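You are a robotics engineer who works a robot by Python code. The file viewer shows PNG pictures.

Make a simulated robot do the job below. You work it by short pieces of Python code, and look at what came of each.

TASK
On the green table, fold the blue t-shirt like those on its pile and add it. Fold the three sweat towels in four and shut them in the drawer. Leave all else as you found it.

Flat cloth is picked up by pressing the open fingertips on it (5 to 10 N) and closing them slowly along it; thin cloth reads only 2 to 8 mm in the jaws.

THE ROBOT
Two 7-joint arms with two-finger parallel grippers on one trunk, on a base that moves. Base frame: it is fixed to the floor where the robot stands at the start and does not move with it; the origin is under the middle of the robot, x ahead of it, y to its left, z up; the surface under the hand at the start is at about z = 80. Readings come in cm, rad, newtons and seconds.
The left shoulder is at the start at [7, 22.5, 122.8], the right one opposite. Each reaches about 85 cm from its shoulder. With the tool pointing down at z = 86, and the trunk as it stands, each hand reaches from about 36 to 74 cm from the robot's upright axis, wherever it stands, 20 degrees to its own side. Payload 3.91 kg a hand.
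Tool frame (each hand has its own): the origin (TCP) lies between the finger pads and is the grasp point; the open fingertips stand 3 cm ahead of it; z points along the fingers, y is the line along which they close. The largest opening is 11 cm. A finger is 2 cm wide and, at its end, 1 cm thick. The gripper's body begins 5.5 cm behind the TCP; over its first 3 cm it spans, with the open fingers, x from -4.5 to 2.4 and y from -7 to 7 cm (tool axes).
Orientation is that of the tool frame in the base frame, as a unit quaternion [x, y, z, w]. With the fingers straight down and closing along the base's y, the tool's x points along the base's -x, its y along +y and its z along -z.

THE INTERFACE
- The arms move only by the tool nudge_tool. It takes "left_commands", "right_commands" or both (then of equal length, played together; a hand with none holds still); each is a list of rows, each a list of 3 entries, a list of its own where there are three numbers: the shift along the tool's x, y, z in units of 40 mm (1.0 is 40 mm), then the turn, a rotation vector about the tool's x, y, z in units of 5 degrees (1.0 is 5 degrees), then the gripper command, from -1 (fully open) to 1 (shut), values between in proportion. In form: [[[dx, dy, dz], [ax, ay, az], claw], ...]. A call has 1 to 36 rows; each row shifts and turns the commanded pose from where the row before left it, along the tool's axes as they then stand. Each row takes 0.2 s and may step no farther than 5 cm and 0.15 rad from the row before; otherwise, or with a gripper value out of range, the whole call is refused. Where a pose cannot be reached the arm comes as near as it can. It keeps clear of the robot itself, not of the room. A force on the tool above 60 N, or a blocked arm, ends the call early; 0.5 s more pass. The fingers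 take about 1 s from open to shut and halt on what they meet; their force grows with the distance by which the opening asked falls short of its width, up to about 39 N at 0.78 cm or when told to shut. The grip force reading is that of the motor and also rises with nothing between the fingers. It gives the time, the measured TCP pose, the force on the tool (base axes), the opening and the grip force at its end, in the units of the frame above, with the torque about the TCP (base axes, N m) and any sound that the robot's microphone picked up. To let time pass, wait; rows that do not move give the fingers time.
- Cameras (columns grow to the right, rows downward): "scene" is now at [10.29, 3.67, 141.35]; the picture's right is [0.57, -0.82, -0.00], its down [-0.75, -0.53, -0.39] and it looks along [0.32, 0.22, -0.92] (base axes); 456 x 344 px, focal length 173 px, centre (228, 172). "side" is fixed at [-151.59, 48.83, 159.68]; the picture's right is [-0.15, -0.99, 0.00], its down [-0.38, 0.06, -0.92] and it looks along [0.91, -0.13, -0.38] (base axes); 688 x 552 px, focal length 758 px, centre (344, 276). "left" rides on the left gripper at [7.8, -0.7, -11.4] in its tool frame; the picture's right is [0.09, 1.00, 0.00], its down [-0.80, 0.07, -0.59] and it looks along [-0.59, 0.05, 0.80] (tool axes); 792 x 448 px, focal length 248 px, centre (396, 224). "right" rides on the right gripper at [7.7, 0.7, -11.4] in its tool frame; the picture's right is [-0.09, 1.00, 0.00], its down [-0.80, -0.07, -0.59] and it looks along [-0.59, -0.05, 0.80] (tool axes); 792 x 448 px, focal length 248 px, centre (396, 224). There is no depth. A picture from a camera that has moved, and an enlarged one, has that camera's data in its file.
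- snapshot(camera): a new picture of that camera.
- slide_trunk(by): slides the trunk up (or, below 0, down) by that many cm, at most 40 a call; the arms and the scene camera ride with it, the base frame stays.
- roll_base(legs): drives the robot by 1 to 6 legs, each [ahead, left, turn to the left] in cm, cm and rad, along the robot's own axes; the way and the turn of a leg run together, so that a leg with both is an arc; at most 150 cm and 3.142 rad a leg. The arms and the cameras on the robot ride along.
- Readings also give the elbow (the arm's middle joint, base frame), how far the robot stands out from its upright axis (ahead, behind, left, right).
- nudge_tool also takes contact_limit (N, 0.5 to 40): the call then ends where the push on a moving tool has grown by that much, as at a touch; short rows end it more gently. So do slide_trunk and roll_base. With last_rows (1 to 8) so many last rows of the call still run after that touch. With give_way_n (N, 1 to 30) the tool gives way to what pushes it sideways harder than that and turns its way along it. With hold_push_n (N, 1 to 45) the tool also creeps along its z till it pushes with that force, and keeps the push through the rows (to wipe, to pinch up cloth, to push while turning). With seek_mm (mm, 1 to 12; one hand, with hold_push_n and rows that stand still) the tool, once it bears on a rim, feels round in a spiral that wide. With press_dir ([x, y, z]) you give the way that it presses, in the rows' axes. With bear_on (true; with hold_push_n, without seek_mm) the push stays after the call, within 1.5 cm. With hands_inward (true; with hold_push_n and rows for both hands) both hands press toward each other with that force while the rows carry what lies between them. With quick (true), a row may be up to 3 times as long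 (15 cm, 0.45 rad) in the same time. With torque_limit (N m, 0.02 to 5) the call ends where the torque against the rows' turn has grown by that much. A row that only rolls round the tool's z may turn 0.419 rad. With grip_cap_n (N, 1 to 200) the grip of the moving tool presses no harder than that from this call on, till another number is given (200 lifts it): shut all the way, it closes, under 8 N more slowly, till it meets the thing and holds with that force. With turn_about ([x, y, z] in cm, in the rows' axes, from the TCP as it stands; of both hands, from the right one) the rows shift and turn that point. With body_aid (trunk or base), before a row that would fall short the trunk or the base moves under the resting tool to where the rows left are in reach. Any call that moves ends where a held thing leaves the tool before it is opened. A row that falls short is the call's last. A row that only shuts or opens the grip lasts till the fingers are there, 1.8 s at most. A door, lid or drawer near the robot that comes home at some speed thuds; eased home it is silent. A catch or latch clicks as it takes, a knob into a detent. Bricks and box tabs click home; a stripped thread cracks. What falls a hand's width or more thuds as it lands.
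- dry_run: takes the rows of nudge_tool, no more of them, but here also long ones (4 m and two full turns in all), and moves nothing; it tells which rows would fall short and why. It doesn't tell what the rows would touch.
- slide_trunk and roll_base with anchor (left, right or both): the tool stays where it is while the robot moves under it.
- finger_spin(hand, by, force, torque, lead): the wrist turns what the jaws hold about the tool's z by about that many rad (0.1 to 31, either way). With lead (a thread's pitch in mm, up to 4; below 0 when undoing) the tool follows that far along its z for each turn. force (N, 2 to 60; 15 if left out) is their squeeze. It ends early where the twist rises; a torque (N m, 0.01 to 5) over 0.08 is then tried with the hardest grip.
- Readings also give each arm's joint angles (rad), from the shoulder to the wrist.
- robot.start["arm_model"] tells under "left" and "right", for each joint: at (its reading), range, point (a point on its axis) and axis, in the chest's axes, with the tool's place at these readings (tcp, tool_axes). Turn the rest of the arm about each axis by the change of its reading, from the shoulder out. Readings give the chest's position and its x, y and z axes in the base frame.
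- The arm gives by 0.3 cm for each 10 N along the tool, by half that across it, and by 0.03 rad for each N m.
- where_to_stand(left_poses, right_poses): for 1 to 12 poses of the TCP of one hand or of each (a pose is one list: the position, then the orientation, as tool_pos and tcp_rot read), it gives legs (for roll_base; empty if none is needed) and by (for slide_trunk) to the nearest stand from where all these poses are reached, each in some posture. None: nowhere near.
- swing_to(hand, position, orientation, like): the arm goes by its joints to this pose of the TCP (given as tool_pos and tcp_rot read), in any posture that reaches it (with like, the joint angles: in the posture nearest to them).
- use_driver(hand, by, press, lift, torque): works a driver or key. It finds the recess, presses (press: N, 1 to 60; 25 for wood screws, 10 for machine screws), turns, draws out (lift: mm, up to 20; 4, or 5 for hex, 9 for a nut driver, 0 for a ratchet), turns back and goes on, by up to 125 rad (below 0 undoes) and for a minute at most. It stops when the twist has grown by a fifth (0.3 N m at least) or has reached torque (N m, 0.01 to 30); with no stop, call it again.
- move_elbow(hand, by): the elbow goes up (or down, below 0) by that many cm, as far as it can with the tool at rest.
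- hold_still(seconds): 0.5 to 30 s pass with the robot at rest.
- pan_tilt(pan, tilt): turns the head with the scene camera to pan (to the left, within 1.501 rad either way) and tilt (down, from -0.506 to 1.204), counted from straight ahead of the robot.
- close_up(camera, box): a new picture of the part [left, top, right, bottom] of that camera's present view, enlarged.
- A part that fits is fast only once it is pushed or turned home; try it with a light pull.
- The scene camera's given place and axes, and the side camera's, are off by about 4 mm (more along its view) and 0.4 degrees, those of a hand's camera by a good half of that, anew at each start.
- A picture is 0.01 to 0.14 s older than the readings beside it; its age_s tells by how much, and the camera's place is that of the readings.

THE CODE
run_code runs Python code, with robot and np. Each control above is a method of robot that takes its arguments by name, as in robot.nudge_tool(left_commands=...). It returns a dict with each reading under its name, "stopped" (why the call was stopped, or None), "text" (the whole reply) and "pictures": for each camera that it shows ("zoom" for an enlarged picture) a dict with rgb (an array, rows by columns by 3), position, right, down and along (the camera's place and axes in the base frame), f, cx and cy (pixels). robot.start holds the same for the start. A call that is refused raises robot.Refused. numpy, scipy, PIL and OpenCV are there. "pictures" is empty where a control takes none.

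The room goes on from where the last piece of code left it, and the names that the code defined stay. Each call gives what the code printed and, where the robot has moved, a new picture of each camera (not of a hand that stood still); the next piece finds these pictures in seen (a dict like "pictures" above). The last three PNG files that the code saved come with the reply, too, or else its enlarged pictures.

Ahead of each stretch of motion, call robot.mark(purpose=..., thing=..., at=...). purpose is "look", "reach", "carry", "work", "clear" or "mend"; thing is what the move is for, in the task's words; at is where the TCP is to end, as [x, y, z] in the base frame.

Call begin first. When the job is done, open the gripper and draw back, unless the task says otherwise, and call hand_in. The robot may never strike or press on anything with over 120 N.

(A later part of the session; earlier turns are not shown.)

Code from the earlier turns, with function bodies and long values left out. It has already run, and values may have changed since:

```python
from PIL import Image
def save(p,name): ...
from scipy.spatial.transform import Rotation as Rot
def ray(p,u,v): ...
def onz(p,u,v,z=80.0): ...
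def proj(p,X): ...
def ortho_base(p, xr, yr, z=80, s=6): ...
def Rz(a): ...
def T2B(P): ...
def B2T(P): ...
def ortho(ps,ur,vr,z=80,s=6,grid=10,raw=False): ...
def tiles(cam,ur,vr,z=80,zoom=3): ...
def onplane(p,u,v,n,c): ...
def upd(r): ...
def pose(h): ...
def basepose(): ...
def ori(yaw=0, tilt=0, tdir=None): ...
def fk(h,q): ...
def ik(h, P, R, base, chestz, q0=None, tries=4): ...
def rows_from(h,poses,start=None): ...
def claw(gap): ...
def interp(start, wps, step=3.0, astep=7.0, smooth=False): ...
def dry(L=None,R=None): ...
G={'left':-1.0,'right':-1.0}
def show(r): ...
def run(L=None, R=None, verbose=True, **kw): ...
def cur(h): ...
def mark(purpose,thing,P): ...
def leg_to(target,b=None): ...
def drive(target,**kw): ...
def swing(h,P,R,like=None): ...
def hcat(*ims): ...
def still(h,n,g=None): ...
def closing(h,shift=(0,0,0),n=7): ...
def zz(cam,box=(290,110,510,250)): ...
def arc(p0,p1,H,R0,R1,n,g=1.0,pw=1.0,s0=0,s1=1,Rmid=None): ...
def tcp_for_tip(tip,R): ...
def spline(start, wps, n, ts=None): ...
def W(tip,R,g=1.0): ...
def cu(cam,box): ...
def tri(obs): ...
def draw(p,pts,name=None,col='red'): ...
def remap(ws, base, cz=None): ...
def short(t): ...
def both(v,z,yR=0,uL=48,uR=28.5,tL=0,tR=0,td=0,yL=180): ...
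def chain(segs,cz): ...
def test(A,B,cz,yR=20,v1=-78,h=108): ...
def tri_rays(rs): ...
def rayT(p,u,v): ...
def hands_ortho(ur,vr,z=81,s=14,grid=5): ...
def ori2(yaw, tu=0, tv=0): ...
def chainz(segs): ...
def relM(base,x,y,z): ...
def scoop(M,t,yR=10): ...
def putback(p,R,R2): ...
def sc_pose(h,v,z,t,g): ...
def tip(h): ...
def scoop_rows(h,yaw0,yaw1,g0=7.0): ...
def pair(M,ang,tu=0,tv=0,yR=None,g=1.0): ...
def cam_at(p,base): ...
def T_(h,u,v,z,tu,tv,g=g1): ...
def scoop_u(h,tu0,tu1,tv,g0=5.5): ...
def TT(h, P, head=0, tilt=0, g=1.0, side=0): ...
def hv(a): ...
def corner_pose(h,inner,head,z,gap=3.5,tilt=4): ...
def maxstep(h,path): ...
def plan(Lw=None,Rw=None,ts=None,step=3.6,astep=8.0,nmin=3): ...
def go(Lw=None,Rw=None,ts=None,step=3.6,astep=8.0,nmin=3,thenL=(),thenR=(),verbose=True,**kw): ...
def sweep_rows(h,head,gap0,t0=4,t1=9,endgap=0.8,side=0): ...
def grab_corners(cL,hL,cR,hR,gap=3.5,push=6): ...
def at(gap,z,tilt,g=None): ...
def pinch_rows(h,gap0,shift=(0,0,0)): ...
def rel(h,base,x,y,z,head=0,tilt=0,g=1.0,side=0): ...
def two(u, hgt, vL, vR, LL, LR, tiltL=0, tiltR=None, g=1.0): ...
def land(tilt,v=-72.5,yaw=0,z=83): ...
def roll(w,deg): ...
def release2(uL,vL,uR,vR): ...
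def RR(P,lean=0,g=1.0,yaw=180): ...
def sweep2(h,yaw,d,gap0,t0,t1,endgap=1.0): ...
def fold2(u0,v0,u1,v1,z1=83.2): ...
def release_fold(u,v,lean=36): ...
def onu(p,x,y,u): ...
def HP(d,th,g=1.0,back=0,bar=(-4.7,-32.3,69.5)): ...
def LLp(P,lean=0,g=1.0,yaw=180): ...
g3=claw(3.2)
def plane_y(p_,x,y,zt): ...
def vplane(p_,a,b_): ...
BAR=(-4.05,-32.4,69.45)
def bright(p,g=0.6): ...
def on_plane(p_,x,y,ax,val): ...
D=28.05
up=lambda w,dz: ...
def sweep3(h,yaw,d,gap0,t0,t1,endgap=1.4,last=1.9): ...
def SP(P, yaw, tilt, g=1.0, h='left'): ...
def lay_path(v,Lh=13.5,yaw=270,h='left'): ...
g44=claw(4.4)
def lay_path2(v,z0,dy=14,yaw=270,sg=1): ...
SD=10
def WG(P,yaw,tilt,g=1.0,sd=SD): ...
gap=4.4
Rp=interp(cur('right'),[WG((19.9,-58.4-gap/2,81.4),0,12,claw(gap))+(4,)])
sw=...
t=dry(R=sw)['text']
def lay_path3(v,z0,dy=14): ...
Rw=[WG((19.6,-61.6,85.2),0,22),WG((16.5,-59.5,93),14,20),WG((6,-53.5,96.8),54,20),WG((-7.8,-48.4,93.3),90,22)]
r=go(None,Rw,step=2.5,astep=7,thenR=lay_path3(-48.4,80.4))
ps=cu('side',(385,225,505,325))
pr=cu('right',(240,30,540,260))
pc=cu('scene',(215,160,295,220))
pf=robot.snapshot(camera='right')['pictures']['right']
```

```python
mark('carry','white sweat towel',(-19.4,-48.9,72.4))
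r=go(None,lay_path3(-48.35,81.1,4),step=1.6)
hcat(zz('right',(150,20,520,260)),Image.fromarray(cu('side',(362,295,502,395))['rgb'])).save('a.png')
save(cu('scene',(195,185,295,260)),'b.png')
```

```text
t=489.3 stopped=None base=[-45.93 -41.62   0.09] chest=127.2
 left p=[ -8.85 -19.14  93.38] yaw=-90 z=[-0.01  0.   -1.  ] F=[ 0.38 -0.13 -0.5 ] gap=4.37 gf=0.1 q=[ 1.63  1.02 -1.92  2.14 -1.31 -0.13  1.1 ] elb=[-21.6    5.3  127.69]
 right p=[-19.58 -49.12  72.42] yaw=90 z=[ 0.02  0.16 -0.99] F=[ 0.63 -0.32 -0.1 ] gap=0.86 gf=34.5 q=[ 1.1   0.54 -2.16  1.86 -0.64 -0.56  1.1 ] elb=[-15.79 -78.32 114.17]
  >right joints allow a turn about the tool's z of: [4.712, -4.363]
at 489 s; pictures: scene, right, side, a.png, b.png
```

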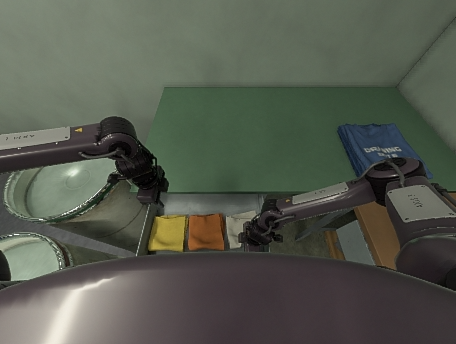

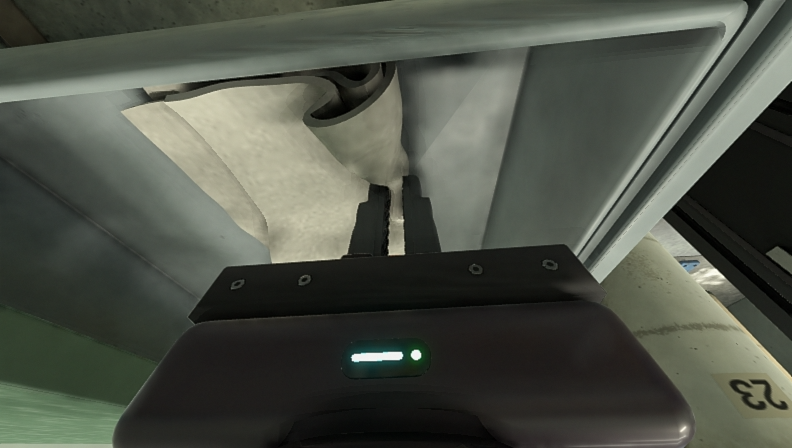

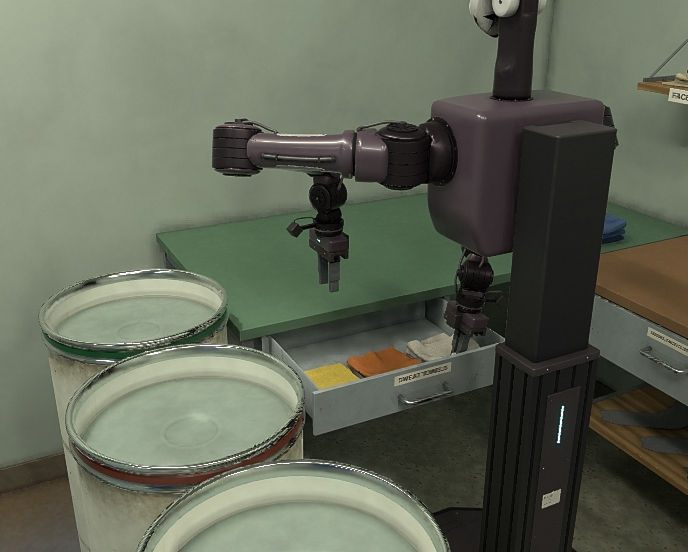

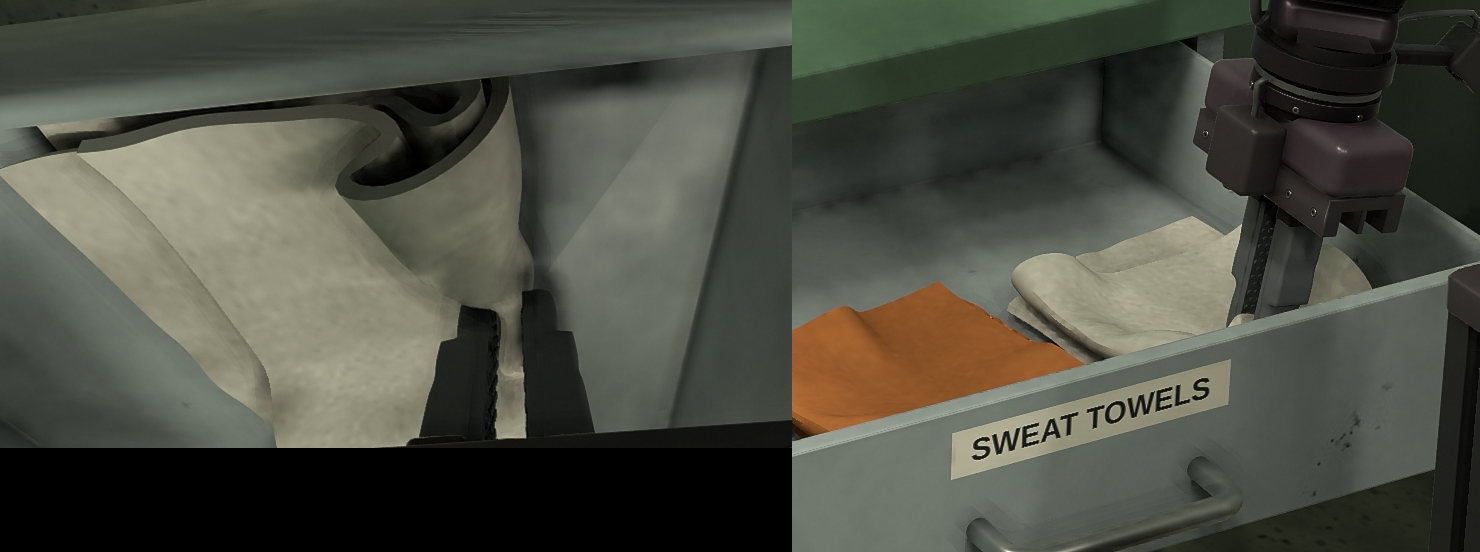

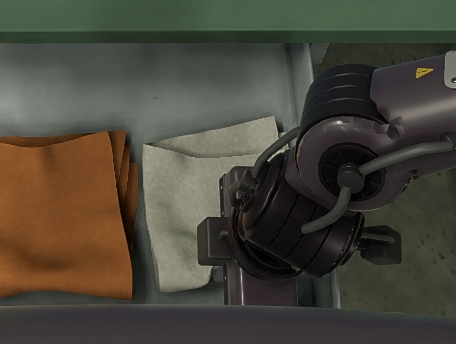

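```python
mark('carry','white sweat towel',(-21,-48.8,72.5))
R1=[WG((-20.2,-48.4,69.6),86,0),WG((-21.0,-48.3,69.6),82,0)]
R1+=[WG((u,-48.3,z),82,0,claw(gp)) for gp,z,u in [(1.8,69.5,-21.1),(3.0,69.5,-21.4),(4.4,69.6,-22.0),(4.4,69.9,-22.6),(4.4,70.6,-23.0),(4.4,72,-23.0)]]
Rw=[WG((-22,-48.8,76.5),83,0,g44),WG((-17,-54,85),86,0,g44,5),WG((-9,-64,94),90,0,g44,0)]
R2=spline(R1[-1],Rw,10,[0,2,6,10])
print(maxstep('right',R1+R2)); t=dry(R=R1+R2)['text']; print(t); assert 'every row' in t
r=run(R=R1[:5],verbose=False); print(r['right_ft_force'],r['stopped'])
a=zz('right',(150,20,520,260))
mark('clear','white sweat towel',Rw[-1][0])
r=run(R=R1[5:]+R2)
ps=tiles('scene',(-28,0),(-58,-6),z=68,zoom=4)
ortho(ps,(-28,0),(-60,-4),s=18,grid=5,z=68.3).save('a.png')
pS=cu('side',(342,305,492,405)); save(pS,'b.png')
hcat(a,zz('right',(380,90,640,260))).save('c.png')
```

```text
(np.float64(4.370241544318966), np.float64(4.0861472021901175))
every row is in reach
[-0.1, 1.1, 0.3] None
t=493.7 stopped=None base=[-45.93 -41.62   0.09] chest=127.1
 left p=[ -8.93 -19.07  93.23] yaw=-90 z=[-0.  0. -1.] F=[-0.69  0.76 -0.3 ] gap=4.37 gf=0.1 q=[ 1.63  1.02 -1.91  2.14 -1.31 -0.13  1.1 ] elb=[-21.62   5.26 127.7 ]
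 right p=[ -9.17 -63.86  96.84] yaw=90 z=[-0.    0.01 -1.  ] F=[-0.06 -0.19  0.7 ] gap=4.37 gf=0.1 q=[ 1.84  1.01 -2.02  2.21 -1.3  -0.01  1.17] elb=[-22.12 -88.7  130.69]
  >right joints allow a turn about the tool's z of: [1.745, -4.189]
at 494 s; pictures: scene, right, side, a.png, b.png, c.png
```

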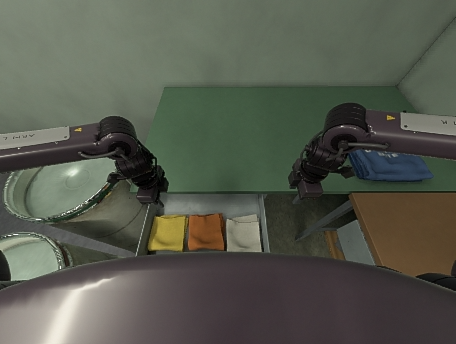

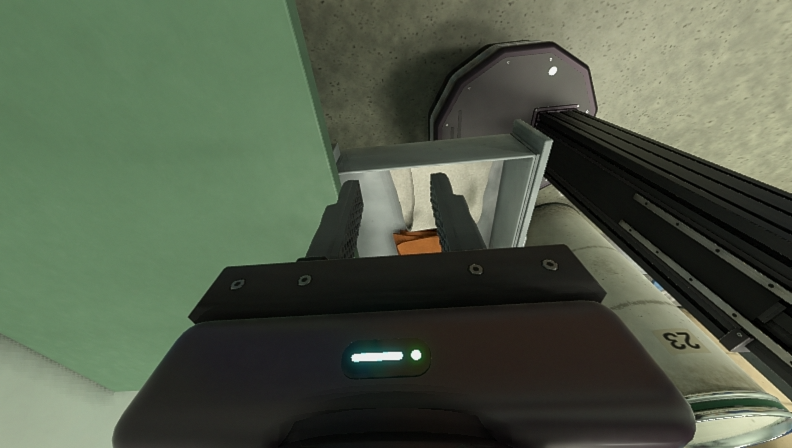

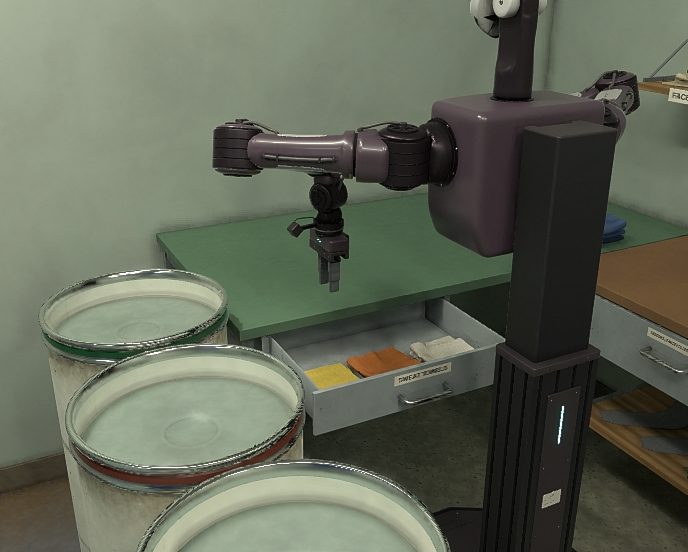

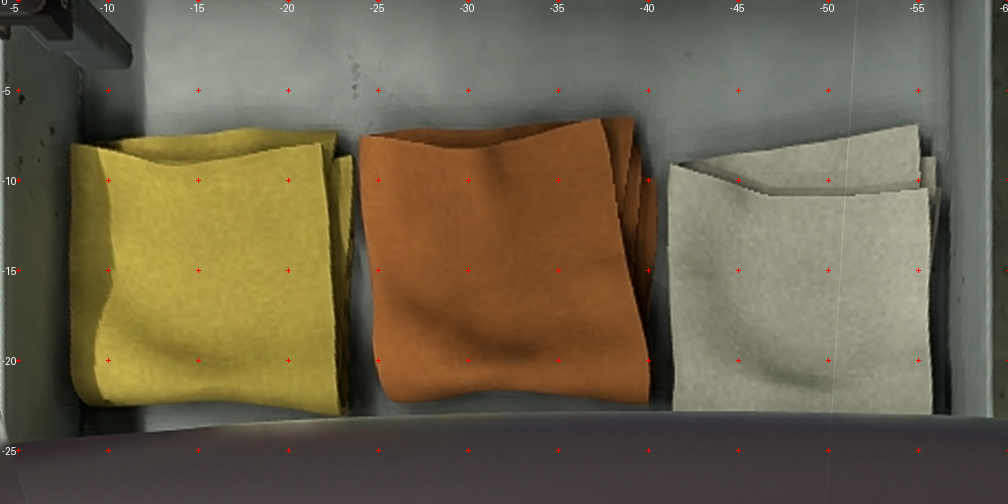

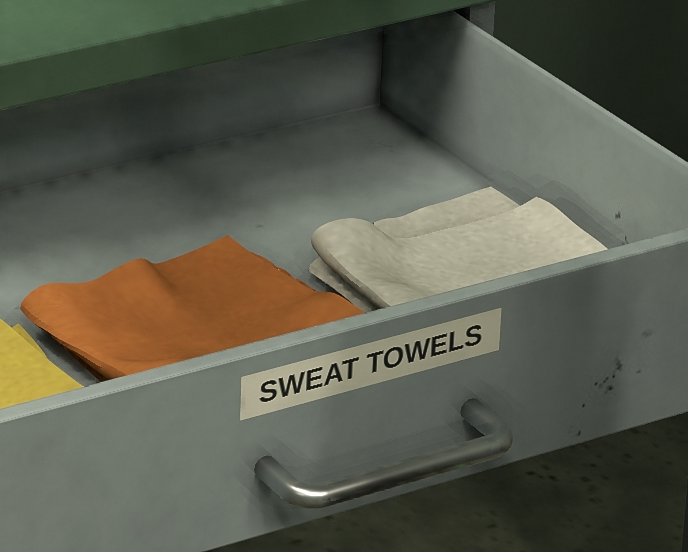

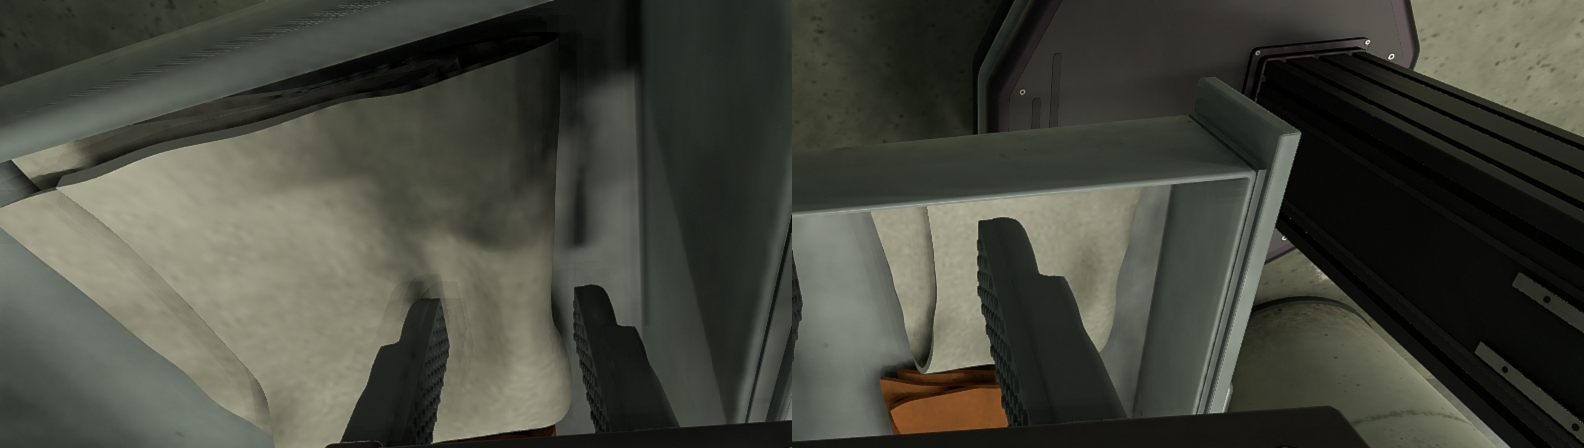

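```python
th=30
Lw=[TT('left',(-24,-26,81),0,th*.8,g3),TT('left',(-32,-31,78.3),0,th,g3),TT('left',(-33.3,-32.3,73.5),0,th,g3)]
push=[HP(D,th,g3,bar=BAR)]+[HP(d,th+(37-th)*(D-d)/D,bar=BAR) for d in np.linspace(D,0,10)[1:]]
mark('reach','drawer handle',HP(D,th,bar=BAR)[0])
r=go(Lw,None,step=2.6,thenL=push)
pl=cu('left',(250,70,550,240)); save(pl,'a.png')
ps=cu('side',(375,340,475,420)); save(ps,'b.png')
print(tip('left'))
```

```text
t=497.0 stopped=None base=[-45.93 -41.62   0.09] chest=127.3
 left p=[-34.74 -32.5   76.33] yaw=-90 z=[ 0.5  -0.   -0.87] F=[-0.35 -0.41  0.2 ] gap=3.18 gf=0.0 q=[ 0.76  0.32 -2.4   2.05 -0.68 -1.68  1.46] elb=[-20.32 -11.02 105.67]
 right p=[ -9.14 -64.17  96.78] yaw=90 z=[-0.  0. -1.] F=[-0.7 -0.5  1.7] gap=4.37 gf=0.1 q=[ 1.83  1.   -2.02  2.2  -1.3  -0.02  1.17] elb=[-21.78 -88.52 131.3 ]
  >left joints allow a turn about the tool's z of: [1.047, -1.745]
[-33.25 -32.5   73.73]
at 497 s; pictures: scene, left, side, a.png, b.png
```

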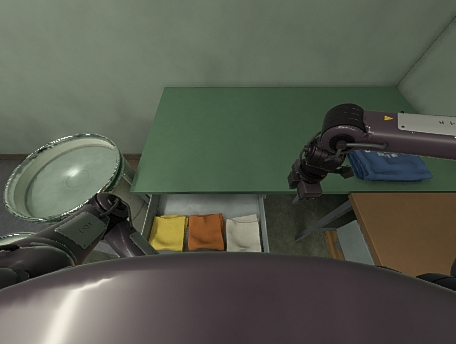

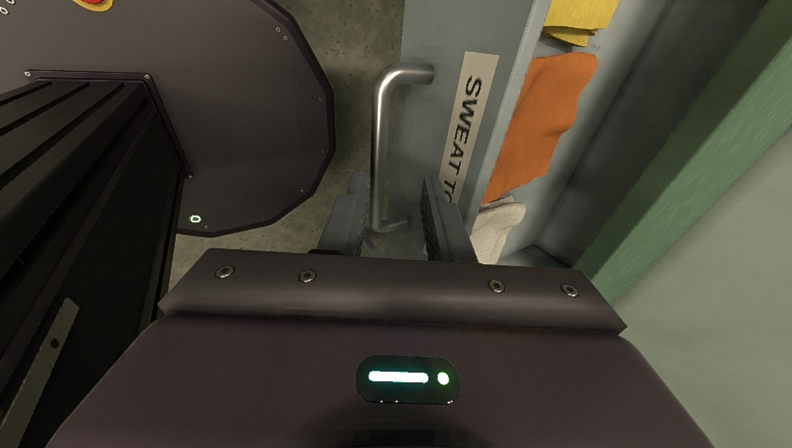

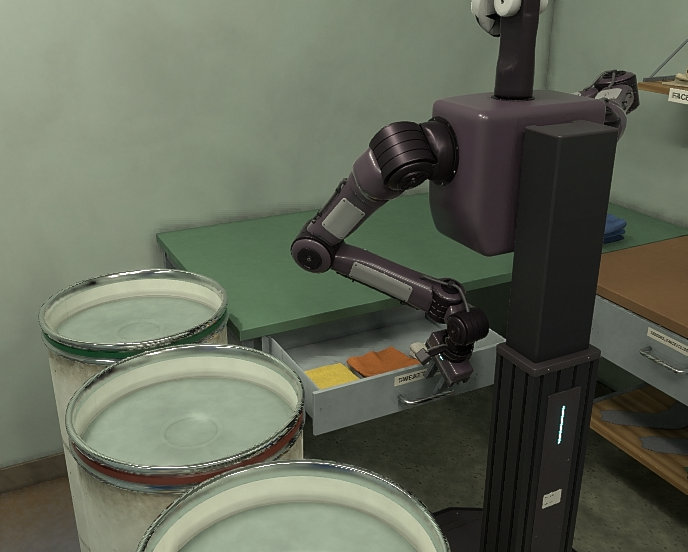

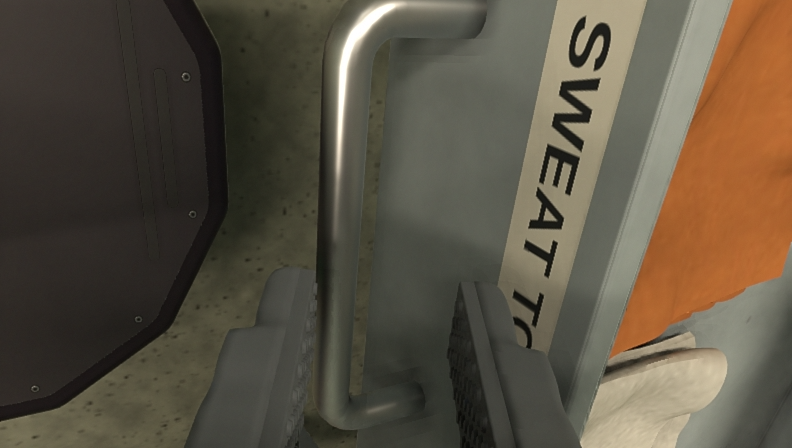

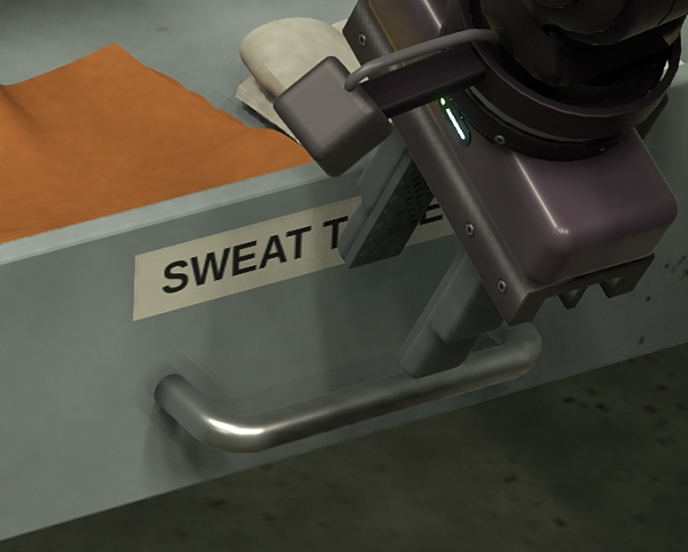

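```python
n1,c1=vplane(pl,(346,90),(336,350)); n2,c2=vplane(ps,(280,427),(390,396))
bz=np.linalg.solve([[n1[0],n1[2]],[n2[0],n2[2]]],[c1+32.3*n1[1],c2+32.3*n2[1]]); print('bar',bz)
assert abs(bz[0]-(BAR[0]-D))<0.6 and abs(bz[1]-BAR[2])<0.6
BAR2=(BAR[0],-32.35,69.5)
Lp=interp(cur('left'),[HP(D,34,g3,back=2.4,bar=BAR2)+(2,),HP(D,37,claw(2.8),bar=BAR2)+(2,)])+[HP(D,37,1.0,bar=BAR2)]*2
pushp=[HP(d,37,bar=BAR2) for d in np.linspace(D,0,10)[1:]]
t=dry(L=Lp+pushp)['text']; print(t); assert 'every row' in t
r=run(L=Lp)
if 0.9<r['left_finger_gap']<1.6:
    mark('work','drawer',HP(0,37,bar=BAR2)[0])
    p,Rm,g=cur('left')
    ds=np.cumsum([0.4,0.9,1.4]+[1.85]*11+[1.4,1.0,0.6]); print(ds[-1])
    r=run(L=[(p+[d,0,0],Rm,1.0) for d in ds],give_way_n=10)
    if r['stopped'] is None:
        p,Rm,g=cur('left')
        r=run(L=[(p+[d,0,0],Rm,1.0) for d in np.arange(0.3,3.1,0.3)],contact_limit=9)
save(cu('side',(245,280,475,400)),'b.png')
```

```text
bar [-32.35  69.61]
left hand would fall short: row 10 (row 10: joint 3 at its end (1 is at the shoulder); short by 1.9 cm and 0.0 rad; another posture of the arm reaches the last pose; with body_aid the robot looks for a place from which the rows are in reach)
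Traceback (most recent call last):
  File "code178", line 7, in <module>
    t=dry(L=Lp+pushp)['text']; print(t); assert 'every row' in t
                                                ^^^^^^^^^^^^^^^^
AssertionError
at 497 s; pictures: scene, side
```

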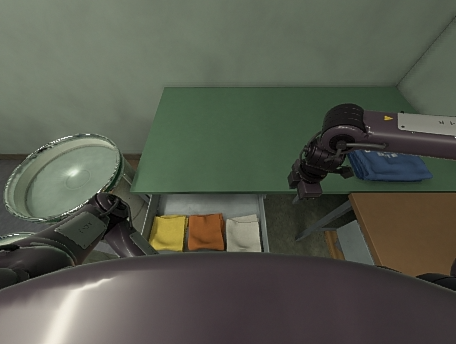

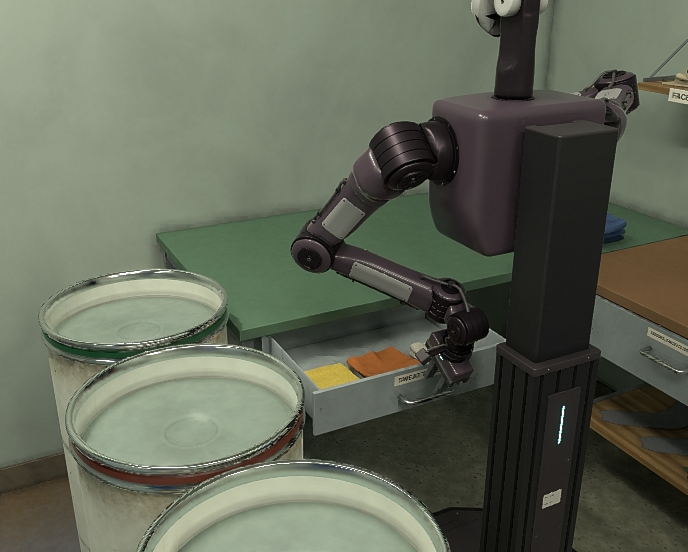

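```python
BAR2=(-4.15,-32.35,69.5)
ds=np.cumsum([0.4,0.9,1.4]+[1.85]*11+[1.4,1.0,0.6])
for th0,th1 in [(34,34),(32,32),(31,35),(30,36)]:
    Lp=interp(cur('left'),[HP(D,th0,g3,back=2.4,bar=BAR2)+(2,),HP(D,th0,claw(2.8),bar=BAR2)+(2,)])+[HP(D,th0,1.0,bar=BAR2)]*2
    pushp=[HP(D-d,th0+(th1-th0)*(d/D)**2,bar=BAR2) for d in list(ds)+[27,28,28.6]]
    print(th0,th1,short(dry(L=Lp+pushp)['text']))
```

```text
34 34 every row is in reach
32 32 every row is in reach
31 35 every row is in reach
30 36 every row is in reach
at 497 s; pictures: scene, side
```

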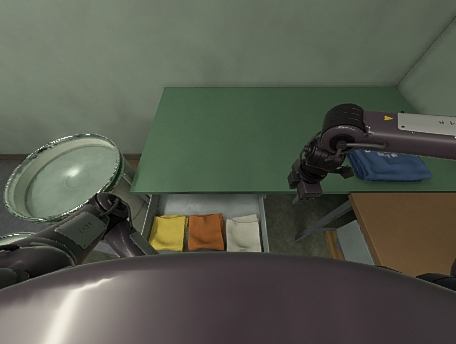

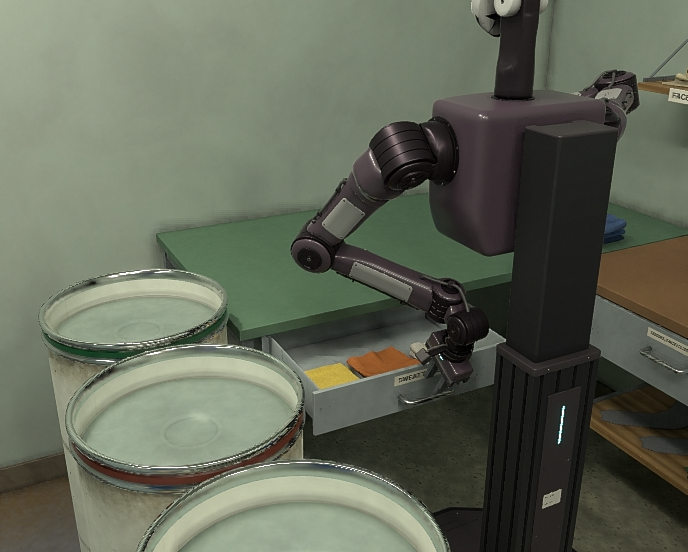

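```python
th0=34
Lp=interp(cur('left'),[HP(D,th0,g3,back=2.4,bar=BAR2)+(2,),HP(D,th0,claw(2.8),bar=BAR2)+(2,)])+[HP(D,th0,1.0,bar=BAR2)]*2
r=run(L=Lp)
if 0.9<r['left_finger_gap']<1.6:
    mark('work','drawer',HP(0,th0,bar=BAR2)[0])
    p,Rm,g=cur('left'); p_open=p.copy()
    r=run(L=[(p+[d,0,0],Rm,1.0) for d in ds],give_way_n=10)
    if r['stopped'] is None:
        p,Rm,g=cur('left')
        r=run(L=[(p+[d,0,0],Rm,1.0) for d in np.arange(0.3,3.1,0.3)],contact_limit=9)
    print('pushed',pose('left')[0]-p_open)
save(cu('side',(245,280,475,400)),'b.png')
```

```text
t=498.9 stopped=None base=[-45.93 -41.61   0.09] chest=127.3
 left p=[-33.02 -32.24  70.71] yaw=-90 z=[ 0.56 -0.01 -0.83] F=[1.34 2.4  4.4 ] gap=1.19 gf=39.6 q=[ 0.79  0.14 -2.56  1.83 -0.62 -1.59  1.6 ] elb=[-18.92 -16.2  105.27]
 right p=[ -9.15 -64.13  96.79] yaw=90 z=[-0.  0. -1.] F=[ 0.41 -0.35  0.2 ] gap=4.37 gf=0.1 q=[ 1.83  1.   -2.02  2.2  -1.3  -0.02  1.17] elb=[-21.65 -88.65 131.02]
  >left joints allow a turn about the tool's z of: [1.92, -1.396]
t=502.8 stopped=None base=[-45.93 -41.62   0.09] chest=127.3
 left p=[ -7.34 -32.23  70.79] yaw=-90 z=[ 0.56  0.   -0.83] F=[-2.3   1.62  5.2 ] gap=1.19 gf=38.9 q=[ 1.29  0.15 -2.57  1.65 -0.43 -0.94  1.39] elb=[-10.85 -15.97 117.14]
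 right p=[ -9.17 -64.14  96.8 ] yaw=90 z=[-0.  0. -1.] F=[-0.25  0.51  0.2 ] gap=4.37 gf=0.0 q=[ 1.83  1.   -2.02  2.21 -1.3  -0.02  1.17] elb=[-21.81 -88.45 131.1 ]
  >left joints allow a turn about the tool's z of: [4.363, -4.712]
t=505.4 stopped=stopped in row 10 (left hand): the force on the tool changed by as much as was asked; the commanded pose now lies on the row's line, as far along as the tool got base=[-45.91 -41.63   0.09] chest=127.3
 left p=[ -5.07 -32.15  70.79] yaw=-89 z=[ 0.56  0.   -0.83] F=[-2.91  0.77  4.1 ] gap=1.19 gf=38.7 q=[ 1.18  0.35 -2.37  1.62 -0.32 -0.95  1.02] elb=[-12.88 -10.82 114.7 ]
 right p=[ -9.15 -64.14  96.78] yaw=90 z=[-0.  0. -1.] F=[-0.63  0.32  0.2 ] gap=4.37 gf=0.1 q=[ 1.83  1.   -2.02  2.21 -1.3  -0.02  1.17] elb=[-21.81 -88.45 131.1 ]
  >left joints allow a turn about the tool's z of: [4.363, -4.712]
  >heard: thud
  >stopped in row 10 (left hand): the force on the tool changed by as much as was asked; the commanded pose now lies on the row's line, as far along as the tool got
pushed [27.95  0.08  0.08]
at 505 s; pictures: scene, left, side, b.png
```

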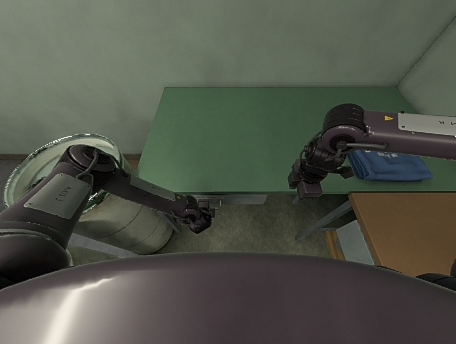

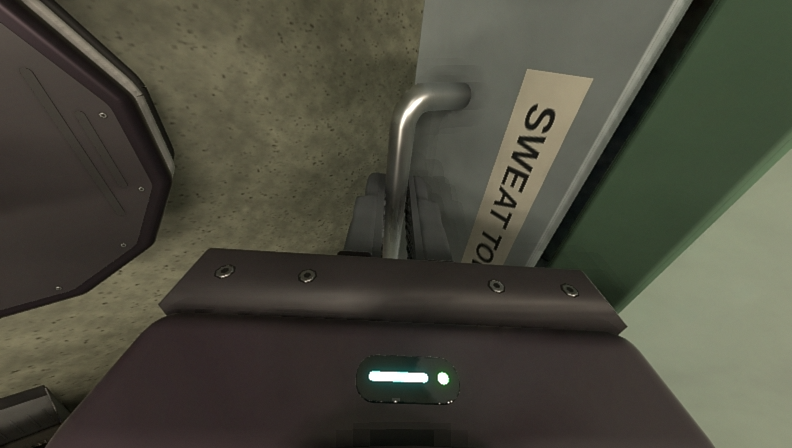

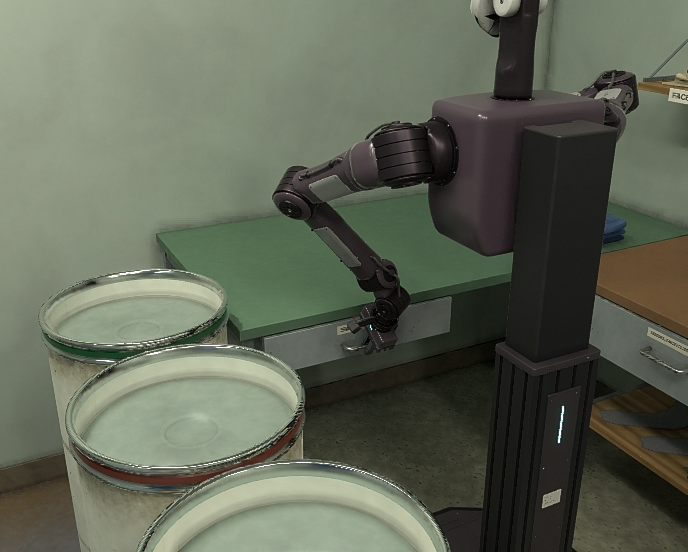

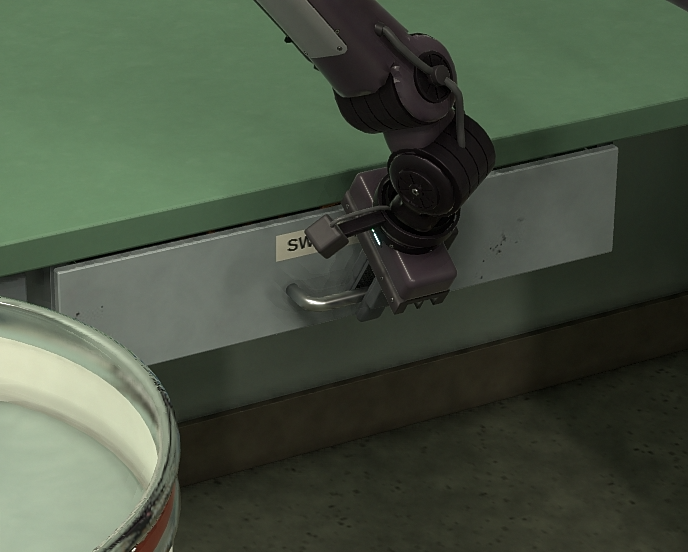

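```python
p,Rm,g=cur('left'); zax=Rm.apply([0,0,1])
mark('clear','drawer handle',(-11,-20,96))
L1=[(p,Rm,claw(2.3)),(p,Rm,claw(3.0)),(p-0.9*zax,Rm,claw(3.0))]
Lw=[(p-4.5*zax,Rm,claw(3.2)),TT('left',(-11,-28,82),0,20,claw(7)),TT('left',(-11,-20,93),0,0,-1.0)]
L2=spline(L1[-1],Lw,11,[0,2,6.5,11])
Rp=interp(cur('right'),[cur('right')[:2]+(G['right'],3),cur('right')[:2]+(-1.0,11)])
t=dry(L=L1+L2,R=Rp)['text']; assert 'every row' in t,t
r=run(L=L1+L2,R=Rp)
save(cu('side',(325,315,405,375)),'a.png')
ps=tiles('scene',(-2,42),(-134,-92),z=86,zoom=4)
hcat(Image.fromarray(cu('scene',(325,110,445,200))['rgb']),Image.fromarray(cu('right',(0,0,400,226))['rgb'])).save('b.png')
```

```text
t=510.7 stopped=None base=[-45.93 -41.62   0.09] chest=127.2
 left p=[-10.71 -20.17  95.82] yaw=-91 z=[-0. -0. -1.] F=[-0.57  0.19  0.2 ] gap=10.99 gf=0.1 q=[ 1.71  1.03 -1.93  2.24 -1.34 -0.09  1.18] elb=[-21.68   5.24 129.15]
 right p=[ -9.08 -64.01  96.89] yaw=90 z=[-0.01 -0.   -1.  ] F=[-0.44 -0.38  0.4 ] gap=10.98 gf=0.1 q=[ 1.83  1.   -2.02  2.21 -1.3  -0.02  1.17] elb=[-21.81 -88.45 131.1 ]
  >left joints allow a turn about the tool's z of: [4.189, -1.745]
  >right joints allow a turn about the tool's z of: [1.745, -4.189]
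at 511 s; pictures: scene, right, left, side, a.png, b.png
```

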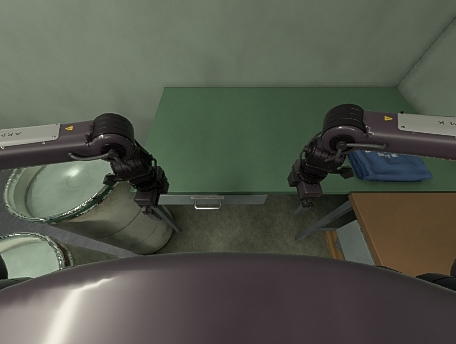

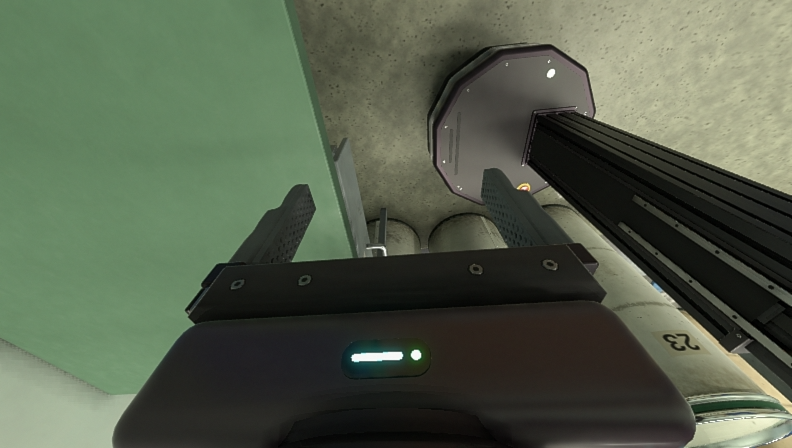

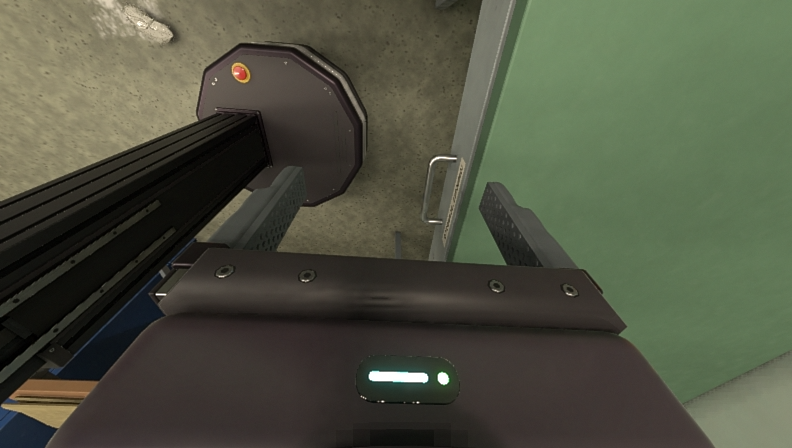

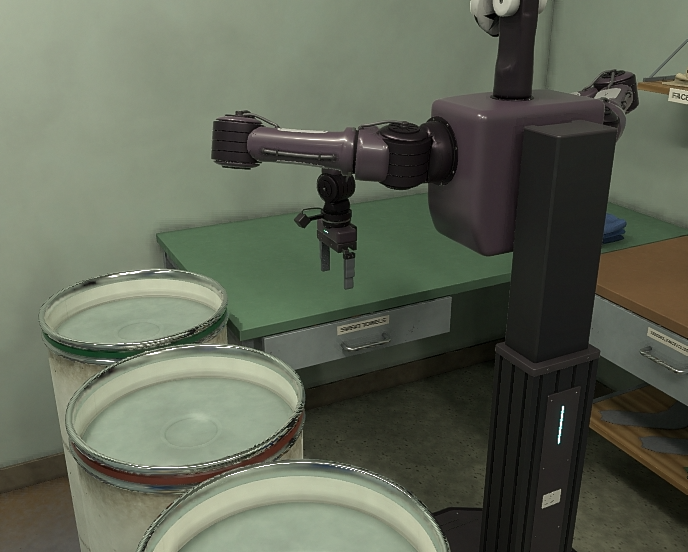

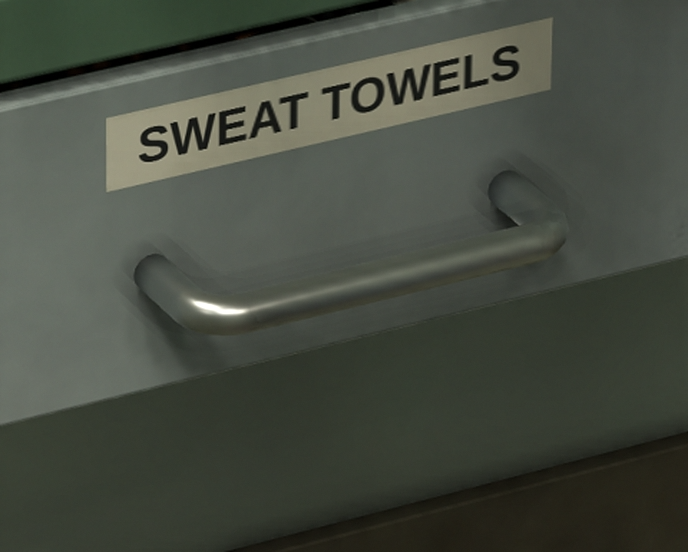

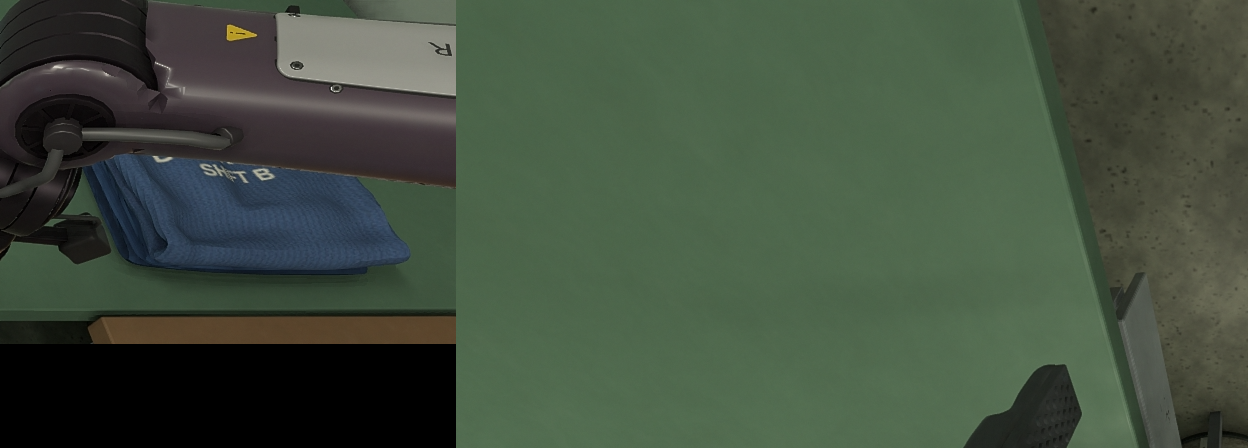

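Request:
hand_in()

```text
Handed in.
```

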